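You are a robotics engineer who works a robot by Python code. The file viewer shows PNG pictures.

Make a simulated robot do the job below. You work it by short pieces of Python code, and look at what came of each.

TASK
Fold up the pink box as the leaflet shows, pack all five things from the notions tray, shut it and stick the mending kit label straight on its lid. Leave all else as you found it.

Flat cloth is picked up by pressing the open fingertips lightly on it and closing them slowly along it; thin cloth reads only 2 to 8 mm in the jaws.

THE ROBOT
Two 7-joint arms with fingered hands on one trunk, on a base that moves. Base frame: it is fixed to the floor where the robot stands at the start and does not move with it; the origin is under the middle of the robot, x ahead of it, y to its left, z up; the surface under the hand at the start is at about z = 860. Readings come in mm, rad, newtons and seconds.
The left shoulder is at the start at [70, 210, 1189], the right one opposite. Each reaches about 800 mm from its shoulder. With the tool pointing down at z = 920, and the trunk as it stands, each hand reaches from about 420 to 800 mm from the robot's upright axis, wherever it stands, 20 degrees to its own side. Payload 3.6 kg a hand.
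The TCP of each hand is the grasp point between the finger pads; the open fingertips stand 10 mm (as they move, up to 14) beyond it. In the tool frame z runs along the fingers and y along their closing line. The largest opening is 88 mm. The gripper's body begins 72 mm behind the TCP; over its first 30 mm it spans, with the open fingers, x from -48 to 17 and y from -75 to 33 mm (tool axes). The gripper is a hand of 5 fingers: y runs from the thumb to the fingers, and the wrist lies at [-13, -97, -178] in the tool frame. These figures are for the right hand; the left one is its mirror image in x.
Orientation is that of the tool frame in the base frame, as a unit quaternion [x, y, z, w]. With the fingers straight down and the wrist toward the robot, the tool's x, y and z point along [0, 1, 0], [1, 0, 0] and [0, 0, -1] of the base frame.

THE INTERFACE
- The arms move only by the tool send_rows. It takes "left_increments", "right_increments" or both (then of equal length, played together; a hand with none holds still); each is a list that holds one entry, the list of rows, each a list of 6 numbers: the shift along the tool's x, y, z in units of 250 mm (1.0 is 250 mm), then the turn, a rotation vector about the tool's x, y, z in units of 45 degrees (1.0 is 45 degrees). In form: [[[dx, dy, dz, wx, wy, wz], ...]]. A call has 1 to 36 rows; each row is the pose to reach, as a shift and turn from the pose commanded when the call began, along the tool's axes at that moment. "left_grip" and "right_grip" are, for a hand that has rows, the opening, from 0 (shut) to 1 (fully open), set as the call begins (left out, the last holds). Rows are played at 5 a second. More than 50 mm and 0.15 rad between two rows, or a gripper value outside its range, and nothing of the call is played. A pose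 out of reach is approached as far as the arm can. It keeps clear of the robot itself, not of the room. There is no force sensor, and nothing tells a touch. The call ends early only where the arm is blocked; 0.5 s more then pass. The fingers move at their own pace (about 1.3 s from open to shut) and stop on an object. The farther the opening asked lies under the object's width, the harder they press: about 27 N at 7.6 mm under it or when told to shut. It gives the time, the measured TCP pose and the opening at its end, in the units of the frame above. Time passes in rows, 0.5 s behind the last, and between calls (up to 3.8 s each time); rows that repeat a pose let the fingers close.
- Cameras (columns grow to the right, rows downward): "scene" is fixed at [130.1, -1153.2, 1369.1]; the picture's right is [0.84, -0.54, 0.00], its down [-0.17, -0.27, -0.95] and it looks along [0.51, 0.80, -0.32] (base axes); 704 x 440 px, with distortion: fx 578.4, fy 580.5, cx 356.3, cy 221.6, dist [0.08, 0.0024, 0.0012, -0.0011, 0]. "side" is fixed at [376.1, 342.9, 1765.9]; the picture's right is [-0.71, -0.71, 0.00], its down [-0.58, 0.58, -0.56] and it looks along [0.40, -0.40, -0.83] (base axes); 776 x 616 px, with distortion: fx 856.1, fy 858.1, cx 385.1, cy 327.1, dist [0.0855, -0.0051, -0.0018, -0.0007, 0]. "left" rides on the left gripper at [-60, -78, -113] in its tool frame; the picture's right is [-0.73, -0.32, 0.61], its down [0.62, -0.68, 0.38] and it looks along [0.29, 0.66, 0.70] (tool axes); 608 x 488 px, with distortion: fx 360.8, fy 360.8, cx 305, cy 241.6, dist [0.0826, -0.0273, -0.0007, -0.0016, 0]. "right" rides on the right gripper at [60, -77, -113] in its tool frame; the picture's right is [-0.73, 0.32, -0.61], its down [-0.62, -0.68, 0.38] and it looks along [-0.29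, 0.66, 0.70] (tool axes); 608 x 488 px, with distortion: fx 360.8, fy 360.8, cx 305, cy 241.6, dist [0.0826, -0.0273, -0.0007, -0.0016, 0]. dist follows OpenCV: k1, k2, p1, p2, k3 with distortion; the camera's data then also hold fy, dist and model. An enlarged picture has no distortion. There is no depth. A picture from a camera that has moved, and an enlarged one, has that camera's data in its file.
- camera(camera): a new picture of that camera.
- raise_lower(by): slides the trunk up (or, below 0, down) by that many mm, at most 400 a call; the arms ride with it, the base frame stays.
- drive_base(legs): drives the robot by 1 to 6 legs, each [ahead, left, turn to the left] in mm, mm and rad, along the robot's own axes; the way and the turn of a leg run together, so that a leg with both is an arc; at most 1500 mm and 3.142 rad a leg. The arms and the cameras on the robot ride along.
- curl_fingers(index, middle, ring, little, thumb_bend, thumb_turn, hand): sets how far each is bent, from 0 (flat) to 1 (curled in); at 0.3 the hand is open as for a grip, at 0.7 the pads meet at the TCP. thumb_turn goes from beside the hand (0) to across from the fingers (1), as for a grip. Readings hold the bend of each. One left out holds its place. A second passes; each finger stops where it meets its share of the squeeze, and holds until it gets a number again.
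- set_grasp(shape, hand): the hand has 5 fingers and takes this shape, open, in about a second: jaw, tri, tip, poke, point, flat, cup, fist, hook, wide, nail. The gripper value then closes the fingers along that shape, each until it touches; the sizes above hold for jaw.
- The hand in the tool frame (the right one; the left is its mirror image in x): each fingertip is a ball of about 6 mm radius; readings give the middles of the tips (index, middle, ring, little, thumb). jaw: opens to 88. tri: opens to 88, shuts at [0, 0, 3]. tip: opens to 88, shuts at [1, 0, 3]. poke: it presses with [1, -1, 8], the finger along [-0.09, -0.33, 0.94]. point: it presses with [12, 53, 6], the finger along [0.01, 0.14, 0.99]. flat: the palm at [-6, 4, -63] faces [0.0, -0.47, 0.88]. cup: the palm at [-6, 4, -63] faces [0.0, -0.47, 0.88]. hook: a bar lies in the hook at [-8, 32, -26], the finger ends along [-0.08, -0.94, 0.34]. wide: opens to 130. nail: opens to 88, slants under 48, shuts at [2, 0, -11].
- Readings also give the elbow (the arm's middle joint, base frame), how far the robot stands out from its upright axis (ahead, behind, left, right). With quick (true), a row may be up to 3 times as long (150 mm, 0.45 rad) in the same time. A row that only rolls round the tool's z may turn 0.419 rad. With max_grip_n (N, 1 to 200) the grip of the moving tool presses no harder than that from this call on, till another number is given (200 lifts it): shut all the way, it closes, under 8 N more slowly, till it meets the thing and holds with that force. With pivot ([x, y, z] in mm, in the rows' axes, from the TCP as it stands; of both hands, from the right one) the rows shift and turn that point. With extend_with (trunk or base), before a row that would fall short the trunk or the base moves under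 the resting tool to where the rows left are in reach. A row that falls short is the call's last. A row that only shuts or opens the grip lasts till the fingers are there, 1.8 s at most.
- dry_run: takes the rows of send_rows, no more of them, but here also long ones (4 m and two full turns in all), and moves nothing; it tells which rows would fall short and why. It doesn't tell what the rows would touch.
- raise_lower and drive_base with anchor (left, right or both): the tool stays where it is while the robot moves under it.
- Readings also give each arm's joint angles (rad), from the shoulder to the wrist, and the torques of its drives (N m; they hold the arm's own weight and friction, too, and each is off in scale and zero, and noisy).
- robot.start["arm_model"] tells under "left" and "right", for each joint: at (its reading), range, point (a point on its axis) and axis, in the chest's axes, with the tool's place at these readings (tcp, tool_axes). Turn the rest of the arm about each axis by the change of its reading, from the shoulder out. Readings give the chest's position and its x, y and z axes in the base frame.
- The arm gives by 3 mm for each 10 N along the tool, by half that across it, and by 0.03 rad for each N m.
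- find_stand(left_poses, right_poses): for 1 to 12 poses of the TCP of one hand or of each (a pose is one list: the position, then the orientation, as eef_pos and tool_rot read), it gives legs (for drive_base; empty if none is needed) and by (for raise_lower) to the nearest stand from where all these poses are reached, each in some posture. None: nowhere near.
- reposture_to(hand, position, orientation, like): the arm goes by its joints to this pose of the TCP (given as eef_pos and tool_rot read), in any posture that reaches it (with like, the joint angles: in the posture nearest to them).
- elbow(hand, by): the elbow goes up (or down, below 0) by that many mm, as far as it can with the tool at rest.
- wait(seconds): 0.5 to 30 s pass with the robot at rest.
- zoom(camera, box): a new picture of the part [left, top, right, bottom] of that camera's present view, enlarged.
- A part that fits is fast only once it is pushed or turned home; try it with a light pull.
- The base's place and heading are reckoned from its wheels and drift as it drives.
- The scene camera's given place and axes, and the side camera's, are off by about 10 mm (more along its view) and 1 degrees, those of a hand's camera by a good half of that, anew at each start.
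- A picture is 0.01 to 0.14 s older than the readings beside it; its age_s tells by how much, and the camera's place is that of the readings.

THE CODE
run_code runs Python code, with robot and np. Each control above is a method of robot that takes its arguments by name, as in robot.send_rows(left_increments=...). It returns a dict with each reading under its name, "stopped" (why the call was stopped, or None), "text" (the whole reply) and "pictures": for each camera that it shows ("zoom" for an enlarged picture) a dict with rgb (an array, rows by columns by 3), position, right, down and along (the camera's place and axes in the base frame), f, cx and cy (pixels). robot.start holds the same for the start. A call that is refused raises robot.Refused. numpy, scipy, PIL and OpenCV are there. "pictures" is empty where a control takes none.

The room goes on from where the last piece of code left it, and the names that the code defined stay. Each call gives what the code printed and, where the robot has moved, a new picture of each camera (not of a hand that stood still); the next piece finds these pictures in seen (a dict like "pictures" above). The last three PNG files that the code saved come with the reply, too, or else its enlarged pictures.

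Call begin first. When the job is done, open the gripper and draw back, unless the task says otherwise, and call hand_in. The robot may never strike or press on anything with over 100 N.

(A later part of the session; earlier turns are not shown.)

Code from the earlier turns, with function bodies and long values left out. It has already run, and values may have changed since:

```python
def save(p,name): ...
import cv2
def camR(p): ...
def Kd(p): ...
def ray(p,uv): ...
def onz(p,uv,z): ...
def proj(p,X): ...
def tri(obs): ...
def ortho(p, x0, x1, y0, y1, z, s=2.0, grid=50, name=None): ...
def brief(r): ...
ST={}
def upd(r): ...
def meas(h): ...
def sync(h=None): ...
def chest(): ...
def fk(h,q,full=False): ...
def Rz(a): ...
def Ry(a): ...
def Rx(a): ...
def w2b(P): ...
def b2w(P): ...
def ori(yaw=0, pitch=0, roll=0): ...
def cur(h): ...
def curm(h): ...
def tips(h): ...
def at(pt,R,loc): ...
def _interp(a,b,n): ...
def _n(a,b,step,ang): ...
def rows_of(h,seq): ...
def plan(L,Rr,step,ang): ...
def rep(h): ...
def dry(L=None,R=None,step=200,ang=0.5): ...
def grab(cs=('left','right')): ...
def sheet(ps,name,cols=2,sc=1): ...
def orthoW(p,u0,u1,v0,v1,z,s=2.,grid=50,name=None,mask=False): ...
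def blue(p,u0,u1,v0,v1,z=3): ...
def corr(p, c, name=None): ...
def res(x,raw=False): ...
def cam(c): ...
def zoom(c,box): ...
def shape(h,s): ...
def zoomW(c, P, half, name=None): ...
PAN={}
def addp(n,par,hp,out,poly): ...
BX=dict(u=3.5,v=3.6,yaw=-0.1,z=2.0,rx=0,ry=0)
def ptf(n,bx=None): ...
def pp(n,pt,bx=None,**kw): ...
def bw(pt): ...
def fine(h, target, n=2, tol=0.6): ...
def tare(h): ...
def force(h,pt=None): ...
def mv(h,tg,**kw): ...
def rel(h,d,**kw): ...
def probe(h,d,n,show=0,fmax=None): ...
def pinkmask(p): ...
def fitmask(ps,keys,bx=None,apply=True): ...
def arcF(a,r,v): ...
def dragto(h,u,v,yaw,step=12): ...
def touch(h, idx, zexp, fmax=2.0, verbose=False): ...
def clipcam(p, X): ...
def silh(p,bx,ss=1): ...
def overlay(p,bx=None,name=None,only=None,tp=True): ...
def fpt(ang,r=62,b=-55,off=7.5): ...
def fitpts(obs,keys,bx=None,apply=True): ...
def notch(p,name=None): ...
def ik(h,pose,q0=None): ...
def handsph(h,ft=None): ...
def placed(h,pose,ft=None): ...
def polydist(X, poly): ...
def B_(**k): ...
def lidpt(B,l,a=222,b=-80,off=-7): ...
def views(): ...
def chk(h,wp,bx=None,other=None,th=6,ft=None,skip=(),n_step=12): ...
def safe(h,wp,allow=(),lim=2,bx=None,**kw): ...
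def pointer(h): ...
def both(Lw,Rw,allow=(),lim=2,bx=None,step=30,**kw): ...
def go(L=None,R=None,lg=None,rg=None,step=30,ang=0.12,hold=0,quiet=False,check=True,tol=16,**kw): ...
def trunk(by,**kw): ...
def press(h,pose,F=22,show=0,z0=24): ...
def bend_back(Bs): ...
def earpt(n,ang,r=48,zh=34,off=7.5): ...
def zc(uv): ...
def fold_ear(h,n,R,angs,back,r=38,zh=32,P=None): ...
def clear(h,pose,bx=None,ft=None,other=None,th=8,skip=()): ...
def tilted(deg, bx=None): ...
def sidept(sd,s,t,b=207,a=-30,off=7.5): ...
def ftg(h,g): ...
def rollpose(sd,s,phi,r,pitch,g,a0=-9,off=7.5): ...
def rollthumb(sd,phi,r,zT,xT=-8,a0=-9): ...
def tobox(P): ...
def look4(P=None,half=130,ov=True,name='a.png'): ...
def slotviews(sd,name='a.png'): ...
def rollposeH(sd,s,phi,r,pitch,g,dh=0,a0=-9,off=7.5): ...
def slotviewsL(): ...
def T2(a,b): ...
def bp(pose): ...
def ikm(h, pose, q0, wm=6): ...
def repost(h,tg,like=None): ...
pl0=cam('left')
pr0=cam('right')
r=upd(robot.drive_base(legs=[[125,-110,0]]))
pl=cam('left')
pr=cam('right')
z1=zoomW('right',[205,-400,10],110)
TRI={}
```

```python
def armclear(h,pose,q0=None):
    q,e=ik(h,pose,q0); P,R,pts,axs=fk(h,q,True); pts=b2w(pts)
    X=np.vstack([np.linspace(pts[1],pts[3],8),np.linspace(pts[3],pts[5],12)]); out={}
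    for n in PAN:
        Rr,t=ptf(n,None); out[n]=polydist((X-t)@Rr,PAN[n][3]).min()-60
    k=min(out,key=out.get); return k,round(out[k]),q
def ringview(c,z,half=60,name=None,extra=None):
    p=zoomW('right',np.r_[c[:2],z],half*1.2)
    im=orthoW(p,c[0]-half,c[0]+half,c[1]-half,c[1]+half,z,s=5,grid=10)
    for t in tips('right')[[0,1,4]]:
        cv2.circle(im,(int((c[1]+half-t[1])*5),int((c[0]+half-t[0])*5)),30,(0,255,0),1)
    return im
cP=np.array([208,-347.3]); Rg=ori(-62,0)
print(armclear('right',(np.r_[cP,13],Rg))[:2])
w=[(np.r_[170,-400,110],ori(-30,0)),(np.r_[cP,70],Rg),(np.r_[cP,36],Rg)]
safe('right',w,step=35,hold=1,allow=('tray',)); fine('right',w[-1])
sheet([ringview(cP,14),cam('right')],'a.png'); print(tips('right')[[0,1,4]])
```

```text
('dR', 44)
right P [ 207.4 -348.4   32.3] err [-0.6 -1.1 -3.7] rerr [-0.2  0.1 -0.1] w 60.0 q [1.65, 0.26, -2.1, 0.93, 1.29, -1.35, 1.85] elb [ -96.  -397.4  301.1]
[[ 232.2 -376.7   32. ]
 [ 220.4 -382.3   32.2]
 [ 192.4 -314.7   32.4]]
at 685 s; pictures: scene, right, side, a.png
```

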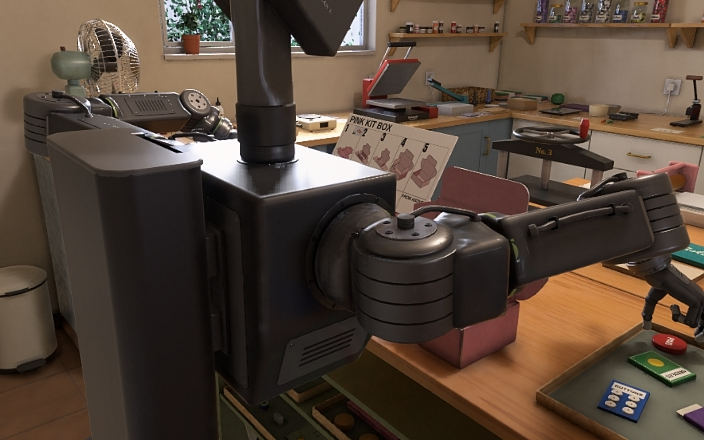

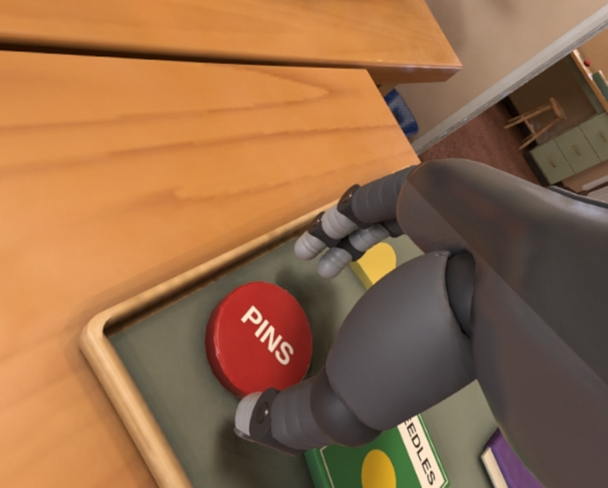

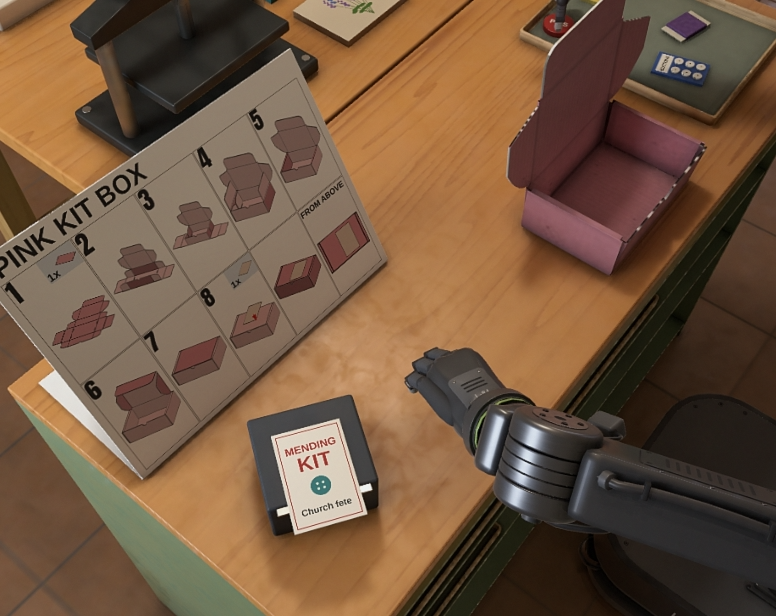

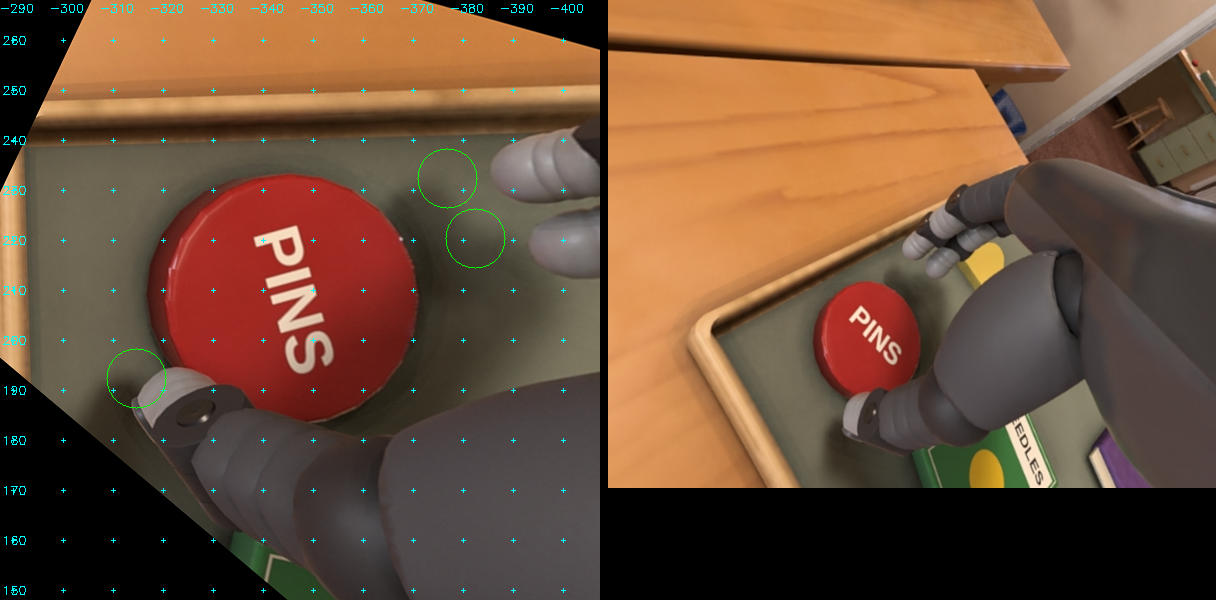

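```python
P,R=cur('right'); Pm=curm('right')[0]
tg=np.r_[Pm[:2]+[-2,2.2],14]
mv('right',(P+tg-Pm+[0,0,8],R),step=8,quiet=True)
tare('right')
mv('right',(P+tg-Pm,R),step=4,hold=1); fine('right',(tg,R)); print(tips('right')[[0,1,4]],force('right'))
mv('right',cur('right'),rg=0.35,hold=6,max_grip_n=9); print(ST['right_fingertips'])
rel('right',[-2,0,16],step=5,hold=1,quiet=True)
rel('right',[-4,0,34],step=12,hold=1)
```

```text
right P [ 208.2 -344.    14.1] err [ 2.1 -0.4 -1.5] rerr [-0.3  0.2 -0.1] w 60.0 q [1.62, 0.24, -2.13, 0.9, 1.3, -1.32, 1.87] elb [ -95.2 -390.7  293. ]
[[ 229.9 -373.4   10.9]
 [ 218.  -379.    11.1]
 [ 190.  -311.4   11.3]] [-0.1 -0.1  0.1]
right P [ 207.3 -344.6   14.7] err [ 0.5 -0.9 -0.1] rerr [-0.3  0.2 -0.1] w 43.2 q [1.62, 0.24, -2.12, 0.89, 1.3, -1.32, 1.87] elb [ -96.  -389.9  289.6]
[[8.5, 26.8, 2.8], [-7.1, 27.6, 3.5], [-21.5, -5.2, -54.9], [-29.7, -5.0, -59.0], [0.7, -28.4, 2.6]]
right P [ 202.4 -344.2   64.9] err [ 1.6 -0.4  0.1] rerr [-0.2  0.1 -0.1] w 42.9 q [1.74, 0.27, -2.15, 1.0, 1.36, -1.37, 1.87] elb [ -99.4 -402.9  328.7]
at 692 s; pictures: scene, right, side
```

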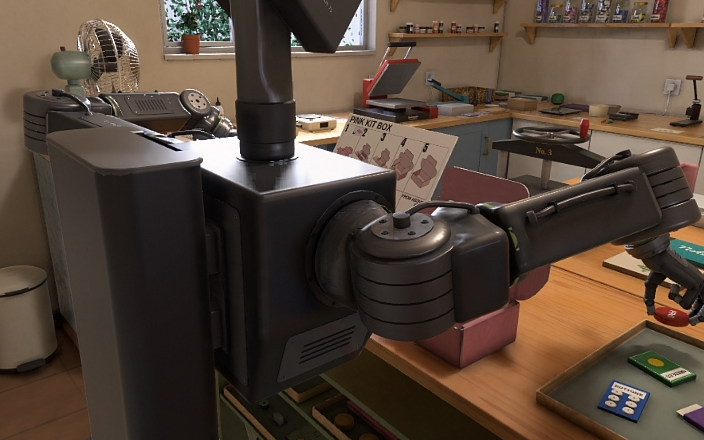

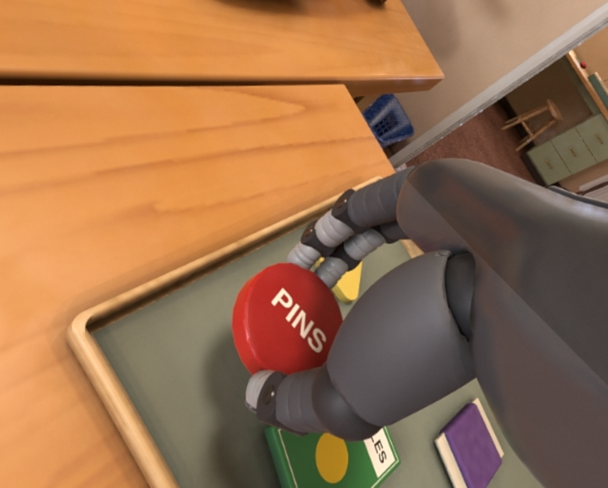

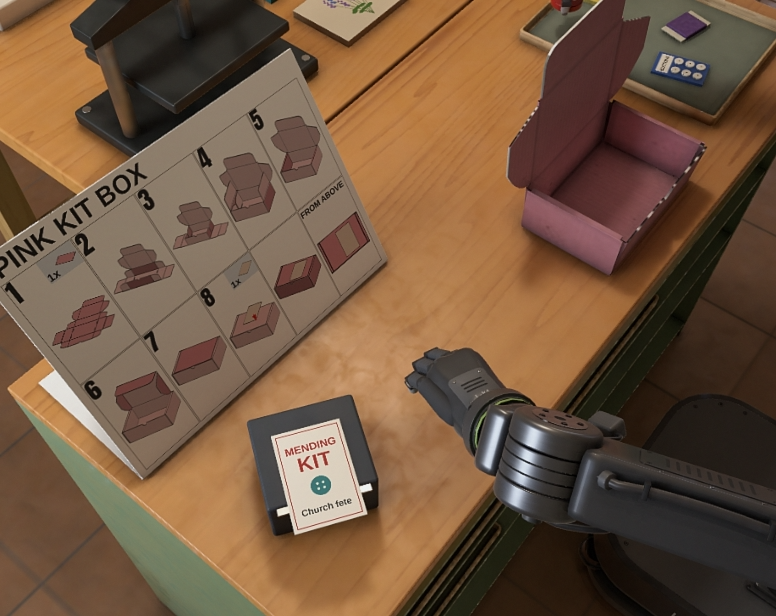

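```python
def carry(a,b,hd,zf=45,first=()):
    Rp=ori(BX['yaw']+hd,0); p=bw([a,b,0])
    w=list(first)+[(np.r_[-50,-350,115],ori(62,0)),(np.r_[p[0]-12,-190,115],Rp),(np.r_[p[:2]-[6,0],110],Rp),(np.r_[p[:2],zf],Rp)]
    q=None
    for x in w:
        k,d,q=armclear('right',x,q); print(k,d,np.round(q,1).tolist(),end=' | ')
    print(chk('right',w,th=14))
    safe('right',w,step=30,hold=1,allow=('tray',)); fine('right',w[-1])
carry(-23,-3,80,first=[(np.r_[110,-400,110],ori(0,0))])
```

```text
dR 154 [2.0, 1.0, -2.2, 1.8, 1.2, -0.9, 1.0] | dR 203 [2.0, 1.3, -2.0, 2.2, 1.8, -0.9, -0.4] | dR 107 [1.9, 0.9, -1.9, 2.2, 1.8, -0.7, -0.1] | tuck 63 [1.9, 0.5, -1.9, 2.1, 1.6, -0.6, 0.2] | dR 51 [1.7, 0.4, -2.0, 2.0, 1.4, -0.6, 0.2] | {}
right P [-71.  -76.3  43.3] err [ 1.   0.6 -1.7] rerr [-0.2  0.  -0.2] w 42.7 q [1.82, 0.39, -2.08, 2.01, 1.43, -0.47, 0.28] elb [-110.7 -433.8  349. ]
at 701 s; pictures: scene, right, side
```

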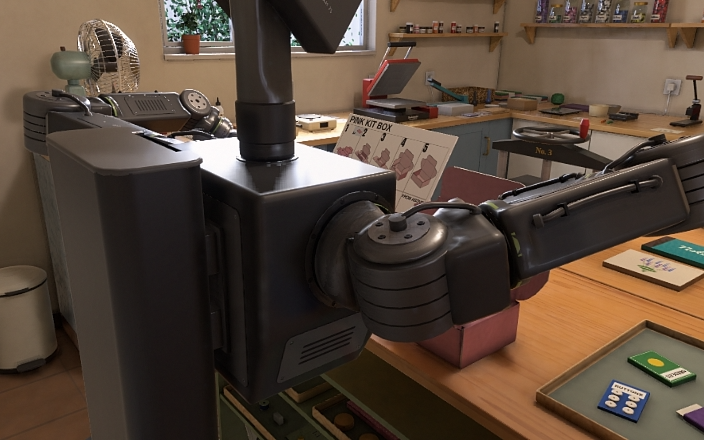

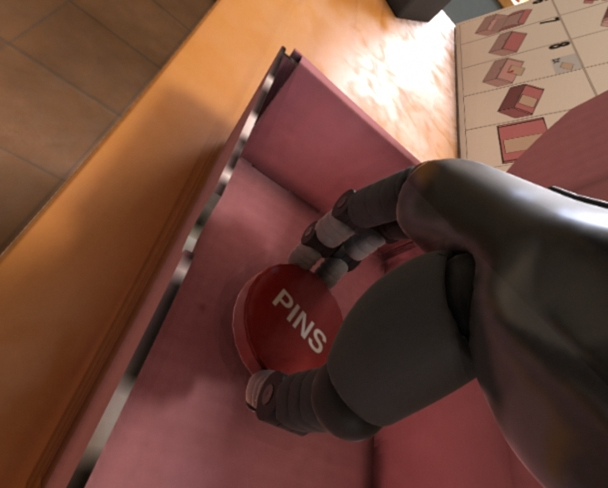

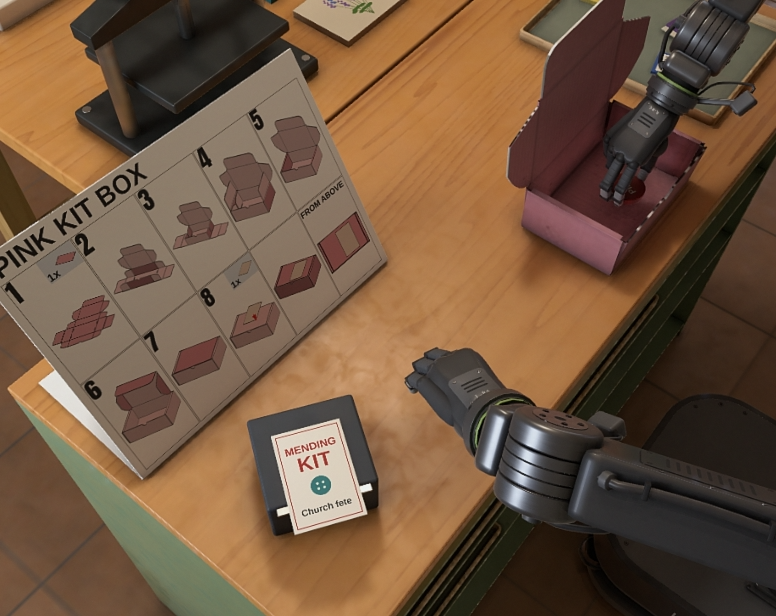

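```python
def setdown(p,z,gopen,fmax=3):
    P,R=cur('right'); Pm=curm('right')[0]
    mv('right',(P+np.r_[p[:2],z+7]-Pm,R),step=10,hold=1,quiet=True); fine('right',(np.r_[p[:2],z+7],R),n=1); tare('right')
    for k in range(7):
        rel('right',[0,0,-2],hold=1,quiet=True); f=force('right'); zz=curm('right')[0][2]
        if zz<z+0.3 or (f[2]>fmax+2 and zz<z+3): break
    print('down at',curm('right')[0],f)
    mv('right',cur('right'),rg=gopen,hold=4,quiet=True)
def leave(nxt):
    P,R=cur('right')
    rel('right',[0,0,14],step=7,quiet=True)
    w=[(np.r_[P[0]-4,P[1],110],R),(np.r_[min(P[0],-70)-10,-200,115],ori(78,0)),(np.r_[-50,-350,115],ori(62,0))]+nxt
    safe('right',w,step=40,hold=1,allow=('tray',))
setdown(bw([-25,-3,0]),15.4,0.68)
cN=np.array([123.2,-372.2]); Rg=ori(-14,0)
gN=cN+(Rg@[10,0,0])[:2]
leave([(np.r_[gN,80],Rg),(np.r_[gN,34],Rg)])
mv('right',cur('right'),rg=0.76,hold=2,quiet=True); fine('right',(np.r_[gN,34],Rg))
sheet([ringview(cN,12),zoomW('side',bw([0,0,10]),130)],'a.png'); print(tips('right')[[0,1,4]])
```

```text
down at [-72.8 -75.3  13.7] [-0.9 -0.5  2.1]
right P [ 125.6 -363.1   33.5] err [-0.  -0.6 -0.5] rerr [ 0.   0.  -0.2] w 60.1 q [1.79, 0.77, -2.14, 1.71, 0.96, -0.97, 1.49] elb [-163.6 -536.9  326.3]
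[[ 167.1 -364.2   29.9]
 [ 163.2 -379.2   30.7]
 [  88.3 -353.1   30.7]]
at 716 s; pictures: scene, right, side, a.png
```

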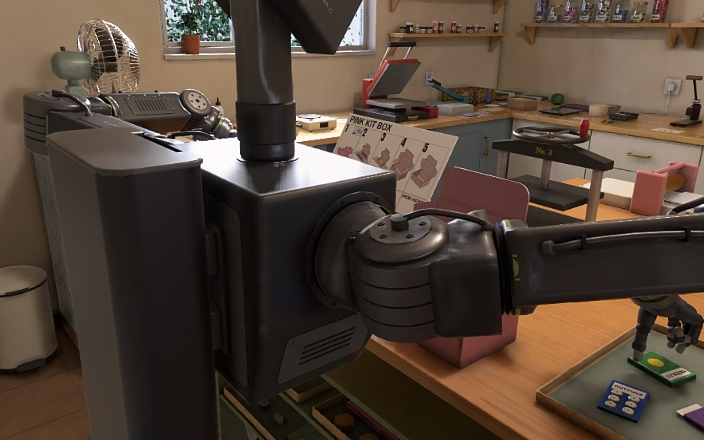

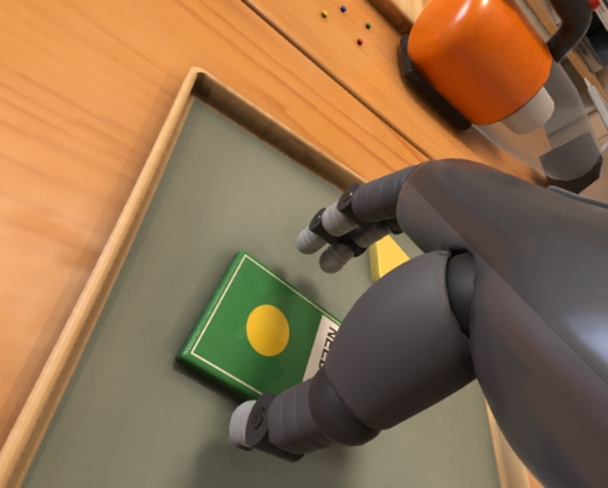

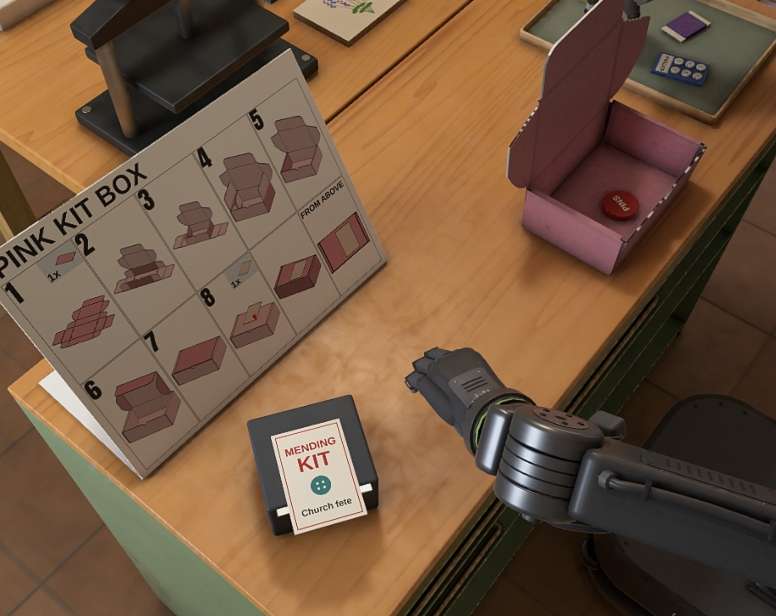

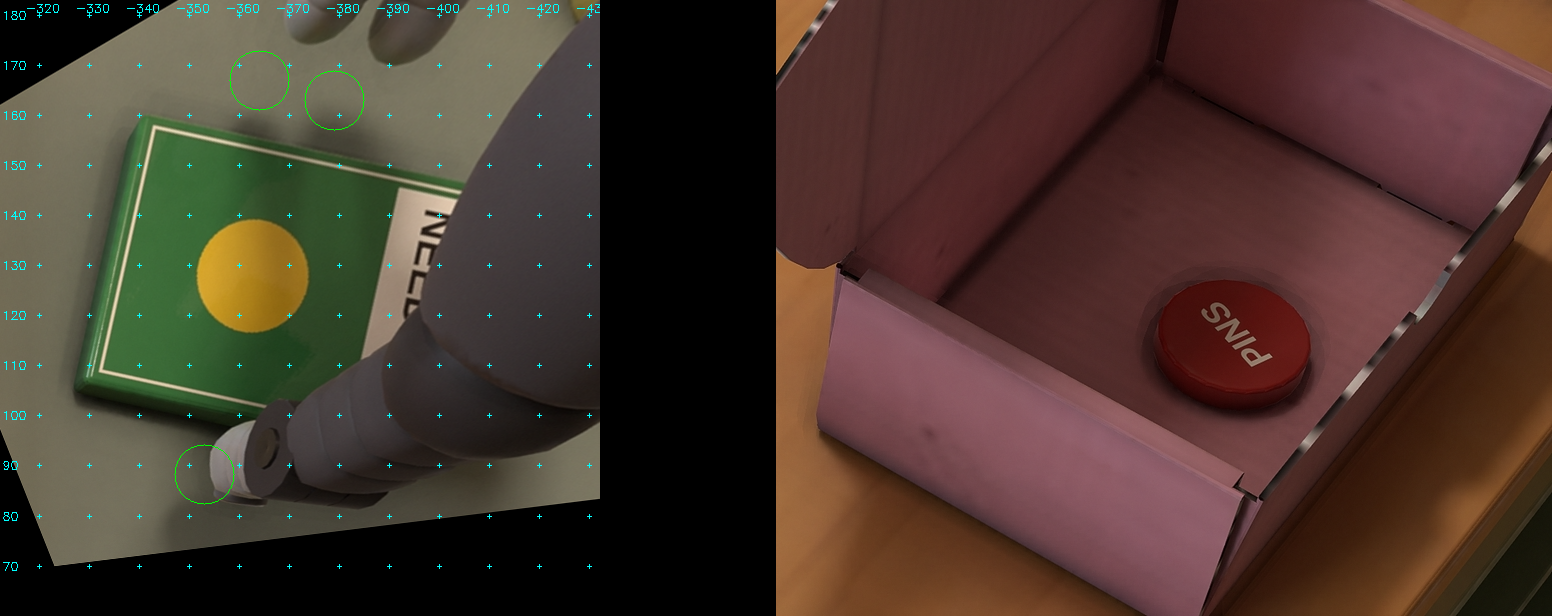

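```python
def grab(xy,z,gclose,R=None,F=9):
    P,R0_=cur('right'); Pm=curm('right')[0]; R=R0_ if R is None else R
    tg=np.r_[xy,z]
    mv('right',(P+tg-Pm+[0,0,9],R),step=8,quiet=True,hold=1); fine('right',(tg+[0,0,9],R),n=1); tare('right')
    for k in range(8):
        dz=max(-3,z-curm('right')[0][2]); 
        if dz>-0.5: break
        rel('right',[0,0,dz],hold=1,quiet=True); f=force('right')
        if f[2]>4.5: print('touch',f); break
    print(tips('right')[[0,1,4]].round(1).tolist(),force('right'))
    mv('right',cur('right'),rg=gclose,hold=6,max_grip_n=F); print(ST['right_fingertips'])
    rel('right',[0,0,14],step=5,hold=1,quiet=True)
    rel('right',[0,0,36],step=12,hold=1)
grab(curm('right')[0][:2]+[0.7,-0.2],13.0,0.38,R=ori(-12.5,0))
```

```text
[[166.8, -362.9, 9.8], [163.2, -377.9, 10.5], [87.7, -353.9, 10.7]] [ 0.8 -0.1  0.4]
right P [ 126.9 -362.6   13.2] err [-0.2 -1.2 -1. ] rerr [ 0.   0.  -0.3] w 50.8 q [1.74, 0.76, -2.13, 1.69, 0.92, -0.93, 1.49] elb [-159.3 -535.7  316.4]
[[6.3, 30.7, 2.8], [-8.2, 30.1, 2.8], [-20.1, -4.8, -54.6], [-30.3, -5.2, -59.4], [-0.1, -32.4, 3.4]]
right P [ 127.8 -362.2   64.6] err [ 0.7 -0.8  0.4] rerr [ 0.1  0.1 -0.3] w 50.6 q [1.86, 0.79, -2.13, 1.73, 1.04, -0.98, 1.41] elb [-169.7 -539.3  342.3]
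at 724 s; pictures: scene, right, side
```

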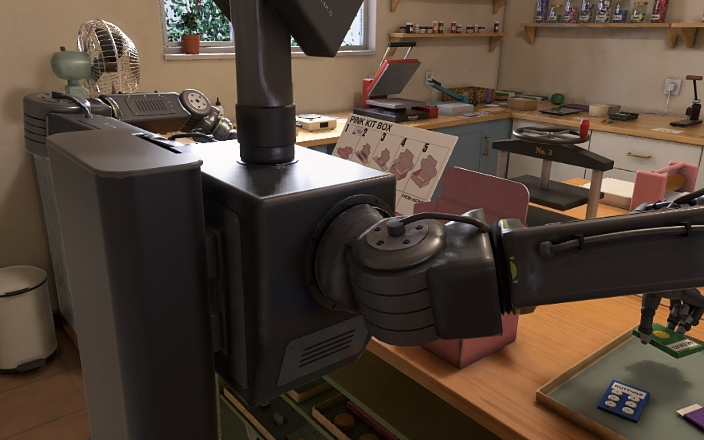

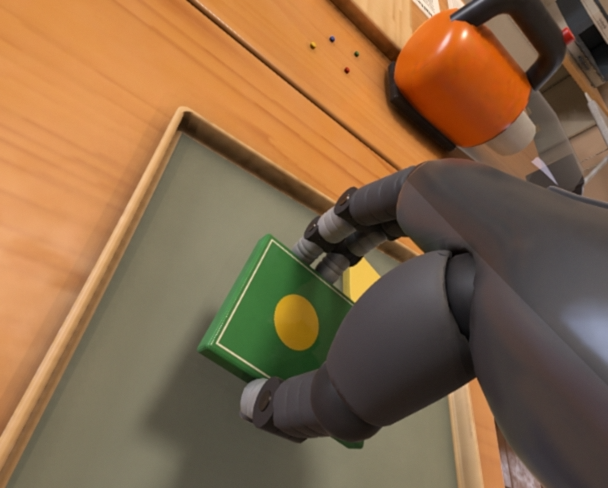

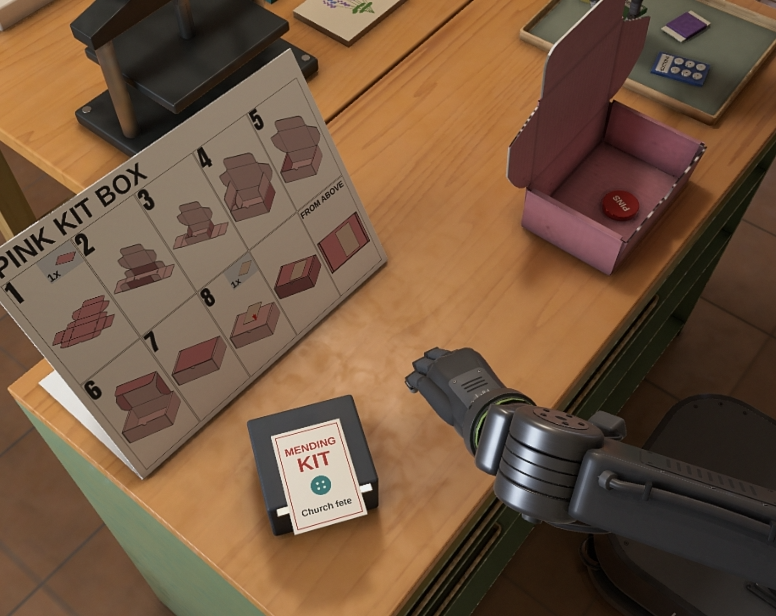

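```python
for a,b,hd in ((15,48,90),(13,48,87),(8,-54,88),(6,-54,84)):
    w=(np.r_[bw([a,b,0])[:2],14],ori(BX['yaw']+hd,0)); print(a,b,hd,clear('right',w,ft=TRI[0.7],th=16,skip=('base',)),armclear('right',w)[:2])
carry(14,48,88,zf=38,first=[(np.r_[70,-390,110],ori(15,0))])
sheet([zoomW('side',bw([0,0,10]),130),cam('right')],'a.png')
```

```text
15 48 90 ['wrist-lid 7', 'wrist-tuck 10', 'idx-eFL 14', 'idx-eBL 3', 'mid-eBL -4', 'idx-sL 11', 'mid-sL 3', 'idx-tL 15', 'mid-tL 10', 'idx-iL 5', 'mid-iL -4', 'idx-table 5', 'mid-table 5', 'thumb-table 5'] ('lid', -4)
13 48 87 ['wrist-lid 14', 'idx-eFL 14', 'idx-eBL 3', 'mid-eBL -4', 'idx-sL 11', 'mid-sL 3', 'idx-tL 15', 'mid-tL 11', 'idx-iL 4', 'mid-iL -3', 'idx-table 5', 'mid-table 5', 'thumb-table 5'] ('lid', 3)
8 -54 88 ['thumb-eFR 3', 'thumb-eBR 3', 'thumb-sR -0', 'thumb-tR -6', 'thumb-iR -7', 'wrist-dR 2', 'idx-table 5', 'mid-table 5', 'thumb-table 5'] ('dR', -9)
6 -54 84 ['thumb-eFR -1', 'thumb-eBR 6', 'thumb-sR -0', 'thumb-tR -6', 'thumb-iR -6', 'wrist-dR 11', 'idx-table 5', 'mid-table 5', 'thumb-table 5'] ('dR', -1)
dR 171 [2.0, 1.1, -2.1, 1.9, 1.3, -0.8, 0.7] | dR 203 [2.0, 1.3, -2.0, 2.2, 1.8, -0.9, -0.3] | dR 80 [1.8, 0.8, -1.8, 2.0, 2.0, -0.8, -0.5] | tuck 12 [1.8, 0.3, -1.8, 1.7, 1.9, -0.7, -0.2] | tuck 2 [1.7, 0.2, -1.9, 1.7, 1.8, -0.6, -0.2] | {'mid-tL': (1.0, 52), 'mid-iL': (0.0, 52), 'mid-eBL': (-0.0, 52), 'mid-sL': (6.0, 52), 'idx-tL': (6.0, 52), 'idx-iL': (6.0, 52), 'idx-eBL': (5.0, 52), 'idx-sL': (12.0, 52), 'wrist-lid': (13.0, 52), 'wrist-tuck': (13.0, 52)}
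NOT MOVED right {'mid-eBL': (-0.0, 52), 'mid-tL': (1.0, 52), 'mid-iL': (0.0, 52)}
Traceback (most recent call last):
  File "code120", line 4, in <module>
    carry(14,48,88,zf=38,first=[(np.r_[70,-390,110],ori(15,0))])
    ~~~~~^^^^^^^^^^^^^^^^^^^^^^^^^^^^^^^^^^^^^^^^^^^^^^^^^^^^^^^
  File "code117", line 9, in carry
    safe('right',w,step=30,hold=1,allow=('tray',)); fine('right',w[-1])
    ~~~~^^^^^^^^^^^^^^^^^^^^^^^^^^^^^^^^^^^^^^^^^^
  File "code46", line 14, in safe
    if bad: print('NOT MOVED',h,bad); raise RuntimeError('clearance')
                                      ^^^^^^^^^^^^^^^^^^^^^^^^^^^^^^^
RuntimeError: clearance
at 724 s; pictures: none, as the robot has not moved
```

```python
def trig(g):
    f=TRI[0.7].copy(); d=44*(g-0.7); f[:2,1]+=d; f[4,1]-=d; return f
for a,b,hd,pt,g in ((13,47,87,8,.66),(13,47,87,12,.66),(13,45,87,8,.66),(13,44,87,4,.66),(7,-52,85,-8,.62),(7,-52,85,-12,.62),(7,-54,85,-12,.62)):
    w=(np.r_[bw([a,b,0])[:2],14+abs(pt)*.55],ori(BX['yaw']+hd,pt)); print(a,b,hd,pt,[c for c in clear('right',w,ft=trig(g),th=10,skip=('base','eBL','eFL','eFR','eBR')) if 'table' not in c],armclear('right',w)[:2])
ps=[zoomW('side',bw([0,0,10]),130)]
im=orthoW(ps[0],BX['u']-75,BX['u']+75,BX['v']-110,BX['v']+110,14.5,s=4,grid=10,name='a.png')
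```

```text
13 47 87 8 ['idx-iL 9', 'mid-iL 4'] ('lid', 3)
13 47 87 12 ['idx-iL 10', 'mid-iL 5'] ('lid', 4)
13 45 87 8 ['mid-iL 6'] ('lid', 3)
13 44 87 4 ['mid-iL 4'] ('lid', 3)
7 -52 85 -8 ['thumb-tR 5', 'thumb-iR 4'] ('dR', 4)
7 -52 85 -12 ['thumb-tR 9', 'thumb-iR 6'] ('dR', 7)
7 -54 85 -12 ['thumb-tR 8', 'thumb-iR 4'] ('dR', 7)
at 724 s; pictures: a.png
```

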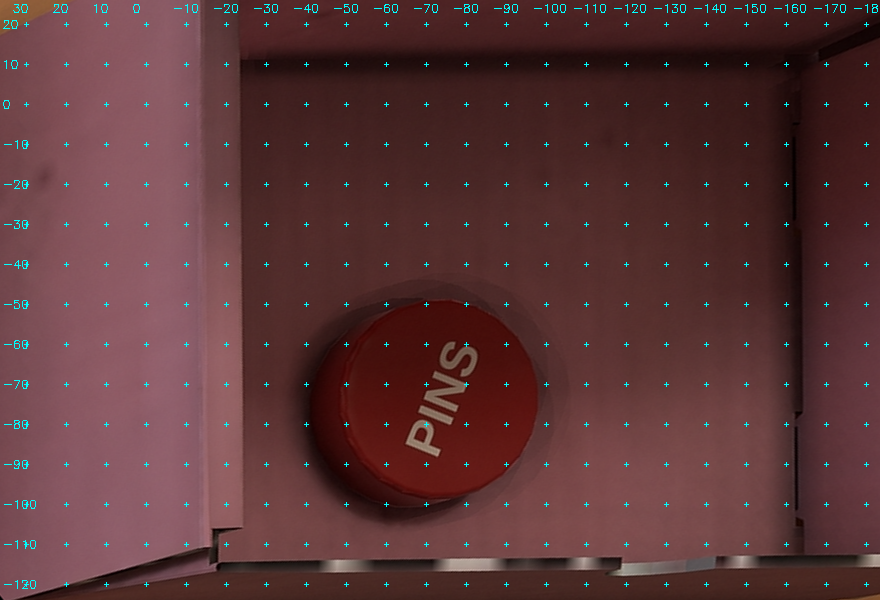

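```python
def carry(a,b,hd,pt=0,zf=45,first=(),bi=0):
    Rp=ori(BX['yaw']+hd,pt); p=bw([a,b,0]); pi_=bw([a-3,b+bi,0])
    w=list(first)+[(np.r_[-55,-350,115],ori(62,0)),(np.r_[min(p[0]-12,-66),-200,115],ori(78,pt/2)),(np.r_[pi_[:2]-[5,0],110],Rp),(np.r_[pi_[:2],zf+25],Rp),(np.r_[p[:2],zf],Rp)]
    print(chk('right',w,th=12))
    safe('right',w,step=30,hold=1,allow=('tray',)); fine('right',w[-1])
carry(14,48.5,86,pt=9,zf=36,first=[(np.r_[70,-390,110],ori(15,0))],bi=-8)
pr=zoomW('right',bw([-13,22,14]),60)
sheet([zoomW('side',bw([0,0,10]),110),pr],'a.png')
```

```text
{'idx-eBL': (8.0, 53), 'mid-eBL': (5.0, 53), 'mid-tL': (6.0, 53), 'mid-iL': (6.0, 53), 'mid-sL': (12.0, 53), 'idx-tL': (11.0, 53), 'idx-iL': (10.0, 53)}
right P [-31.8 -24.3  33.9] err [ 3.9  0.5 -2.1] rerr [0.1 0.1 0. ] w 49.5 q [1.66, 0.31, -1.98, 1.74, 1.79, -0.39, -0.26] elb [-102.2 -412.3  304.4]
at 731 s; pictures: scene, right, side, a.png
```

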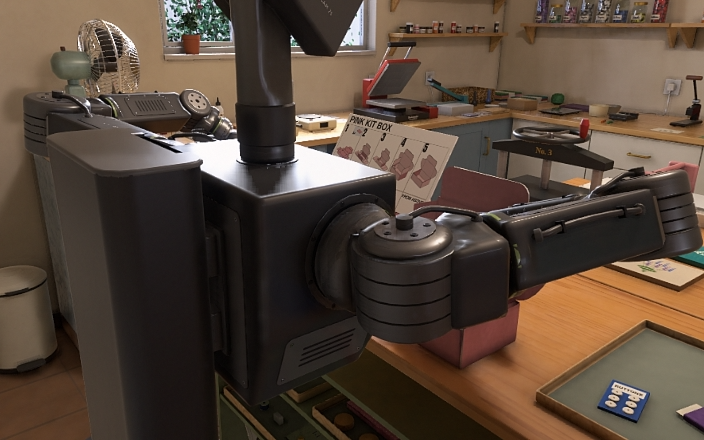

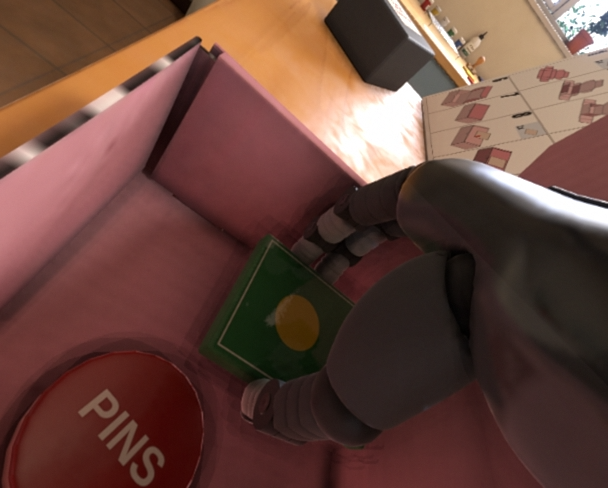

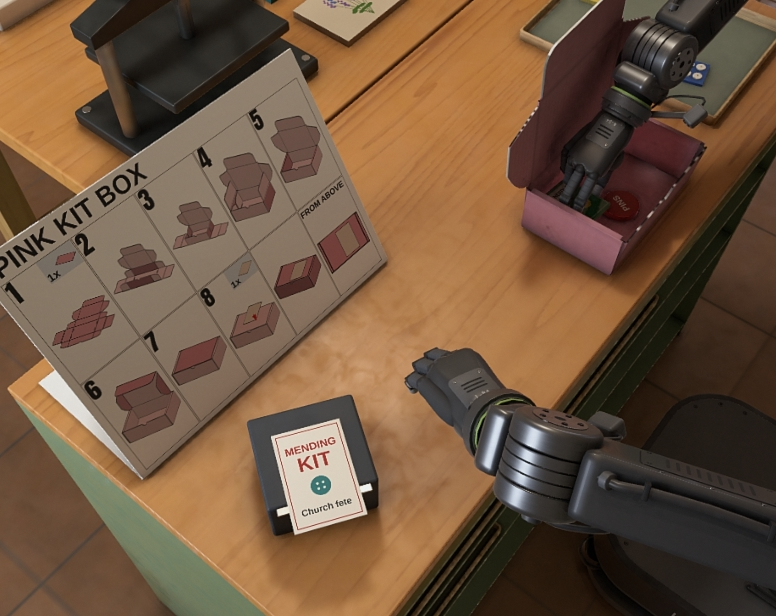

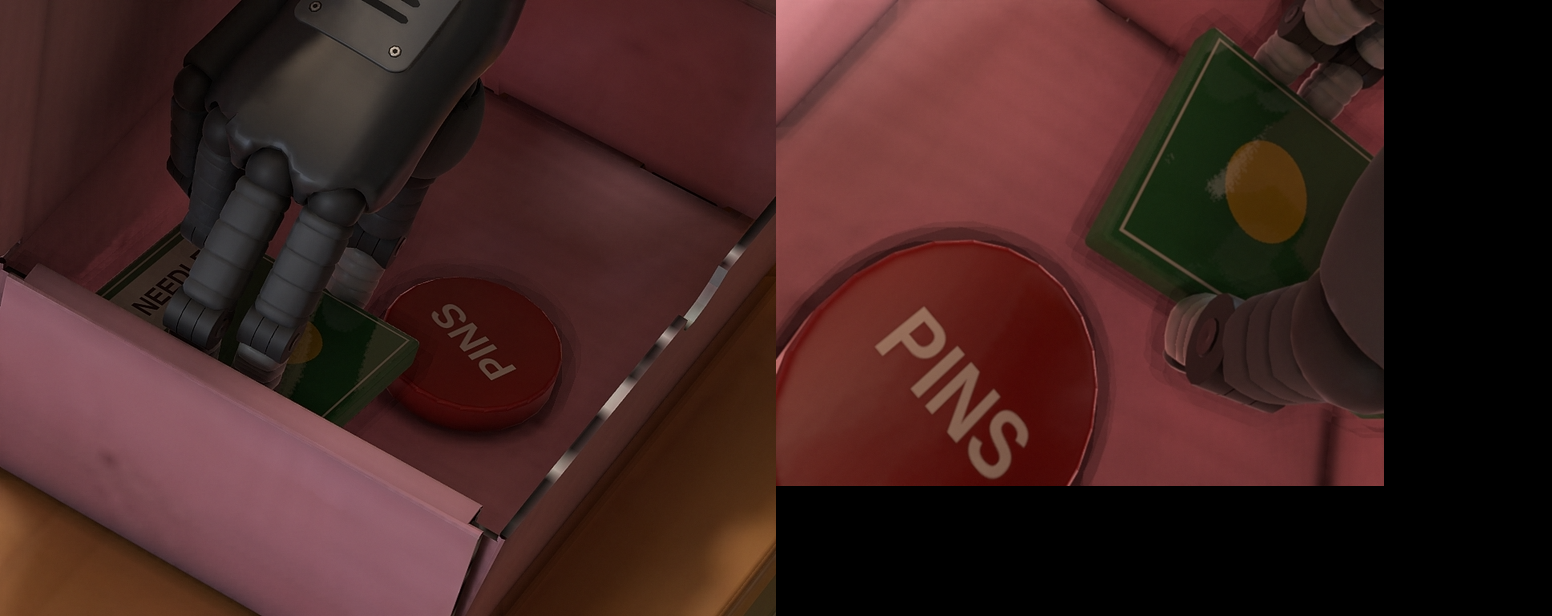

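```python
def leave(nxt,db=0):
    P,R=cur('right')
    rel('right',[0,0,12],step=6,quiet=True)
    w=[(np.r_[P[0]-3,P[1]+db,P[2]+35],R),(np.r_[P[0]-8,P[1]+db,110],R),(np.r_[min(P[0],-66)-10,-200,115],ori(78,0)),(np.r_[-55,-350,115],ori(62,0))]+nxt
    safe('right',w,step=40,hold=1,allow=('tray',),lim=-1)
setdown(bw([15,48.5,0]),19,0.67)
cB=np.array([0.5,-377.5]); Rg=ori(105,0)
gB=cB+(Rg@[10,0,0])[:2]
leave([(np.r_[gB,80],Rg),(np.r_[gB,32],Rg)],db=-5)
mv('right',cur('right'),rg=0.72,hold=2,quiet=True); fine('right',(np.r_[gB,32],Rg))
sheet([ringview(cB,8.7),zoomW('side',bw([0,0,10]),130)],'a.png'); print(tips('right')[[0,1,4]])
```

```text
down at [-34.9 -27.   16.1] [-0.3 -2.2  1.4]
right P [  -8.3 -381.    33.6] err [ 0.9 -0.9  1.6] rerr [-0.   0.1 -0.1] w 59.7 q [1.67, 1.04, -1.99, 1.61, 2.3, -1.13, -1.54] elb [-220.2 -592.4  305.6]
[[ -27.5 -347.3   27.6]
 [ -12.2 -343.5   27.5]
 [  -0.7 -418.6   27.7]]
at 745 s; pictures: scene, right, side, a.png
```

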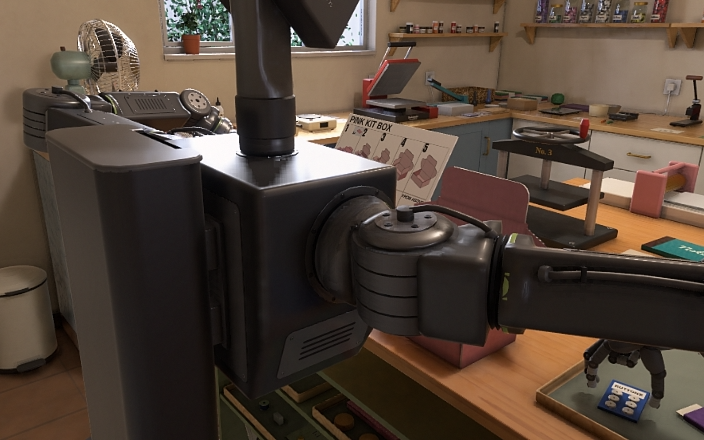

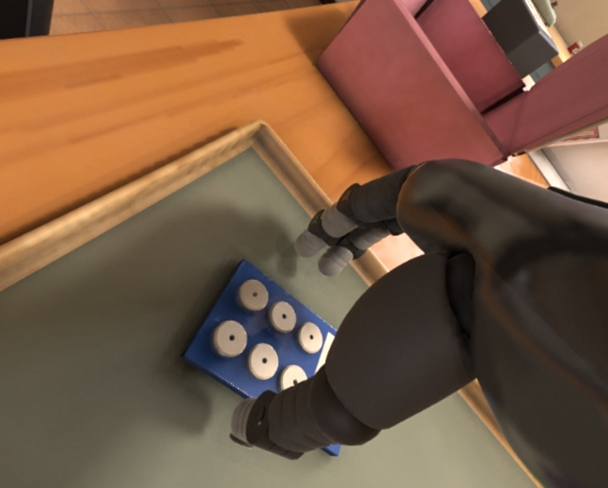

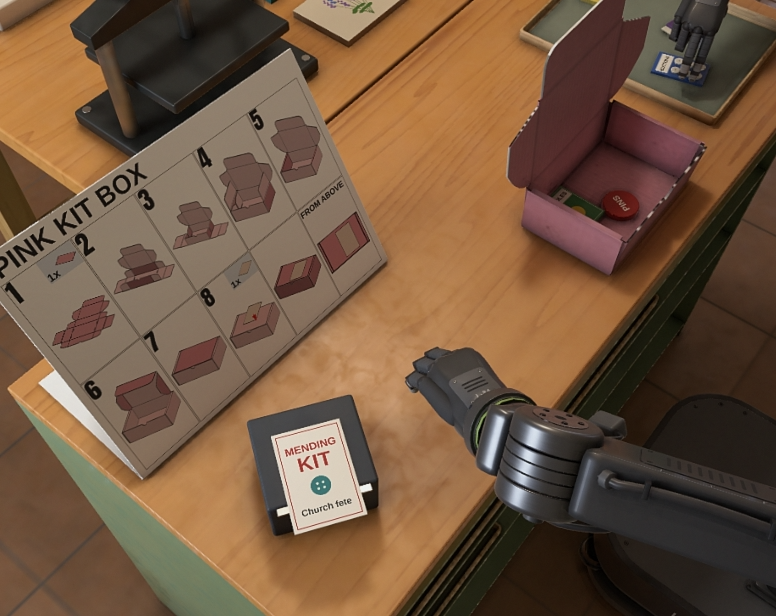

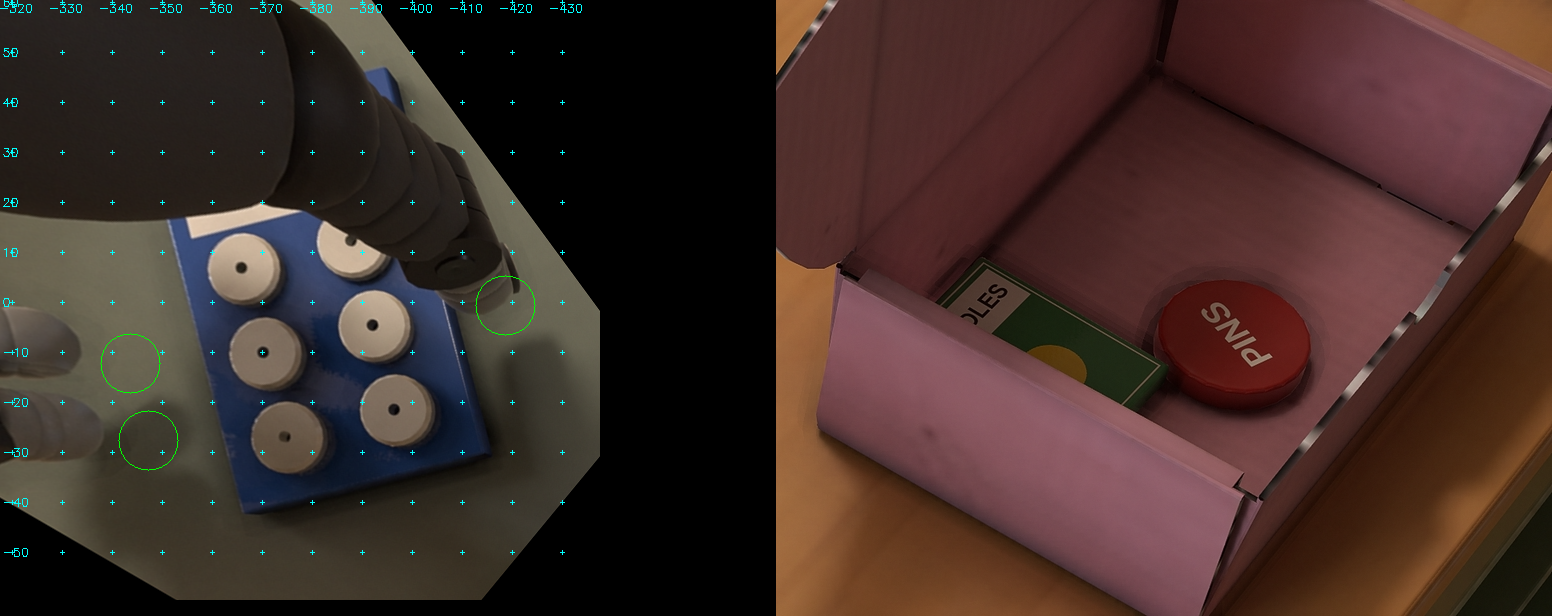

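```python
grab(np.array([-9.5,-381.5]),11.8,0.34,R=ori(104.7,0))
```

```text
touch [0.3 0.4 5.8]
[[-27.8, -347.9, 10.1], [-12.5, -344.2, 10.0], [-0.9, -419.2, 9.8]] [0.3 0.4 5.8]
right P [ -10.4 -381.6   13.3] err [-0.4  0.1  1.9] rerr [0.  0.  0.1] w 45.0 q [1.63, 1.03, -2.0, 1.6, 2.3, -1.09, -1.58] elb [-217.8 -586.9  296.6]
[[6.9, 26.0, 2.3], [-8.2, 26.7, 2.2], [-20.4, -5.4, -52.3], [-30.6, -7.2, -56.7], [0.7, -32.1, 2.2]]
right P [  -8.4 -382.2   62. ] err [ 1.5 -0.5  0.6] rerr [-0.   0.1  0.1] w 43.5 q [1.77, 1.06, -2.02, 1.64, 2.33, -1.17, -1.51] elb [-226.8 -594.8  318.6]
at 754 s; pictures: scene, right, side
```

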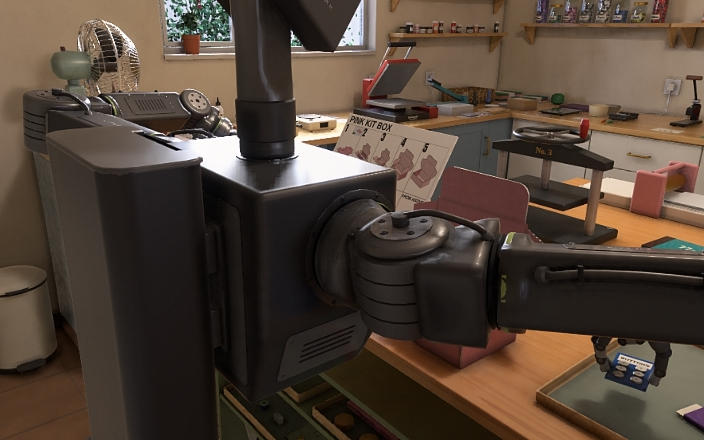

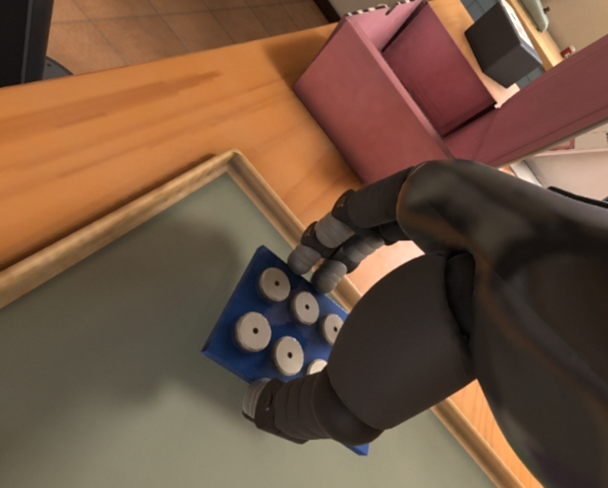

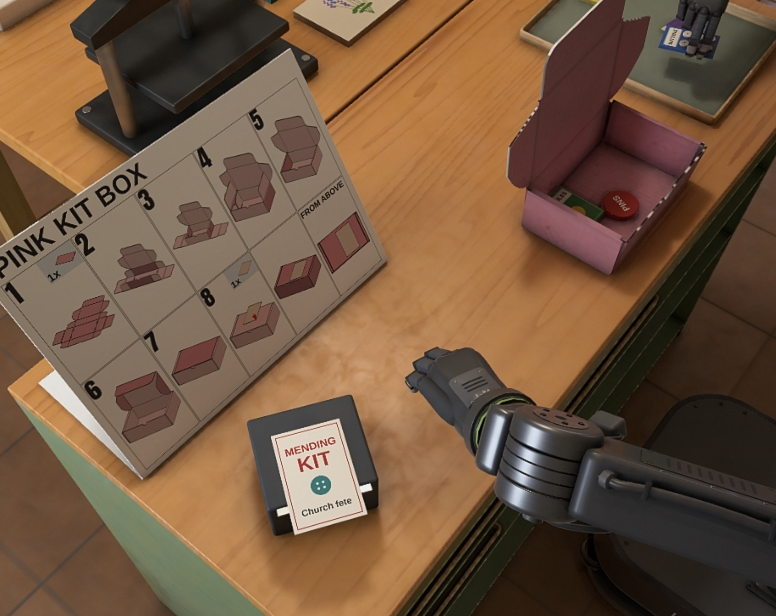

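```python
a=zoomW('scene',curm('right')[0],70); b=zoomW('right',curm('right')[0],60)
for k in range(2):
    upd(robot.wait(seconds=1.5)); print(ST['right_grip_width'],ST['right_fingertips'])
sheet([a,b,zoomW('scene',curm('right')[0],70),zoomW('right',curm('right')[0],60)],'a.png')
```

```text
43.7 [[7.5, 26.1, 4.0], [-8.4, 26.3, 2.2], [-20.9, -3.8, -55.1], [-31.5, -3.9, -59.2], [-0.9, -32.1, 2.6]]
43.7 [[7.5, 26.1, 4.0], [-8.4, 26.3, 2.2], [-20.9, -3.8, -55.1], [-31.5, -3.9, -59.2], [-0.9, -32.1, 2.6]]
at 757 s; pictures: scene, side, a.png
```

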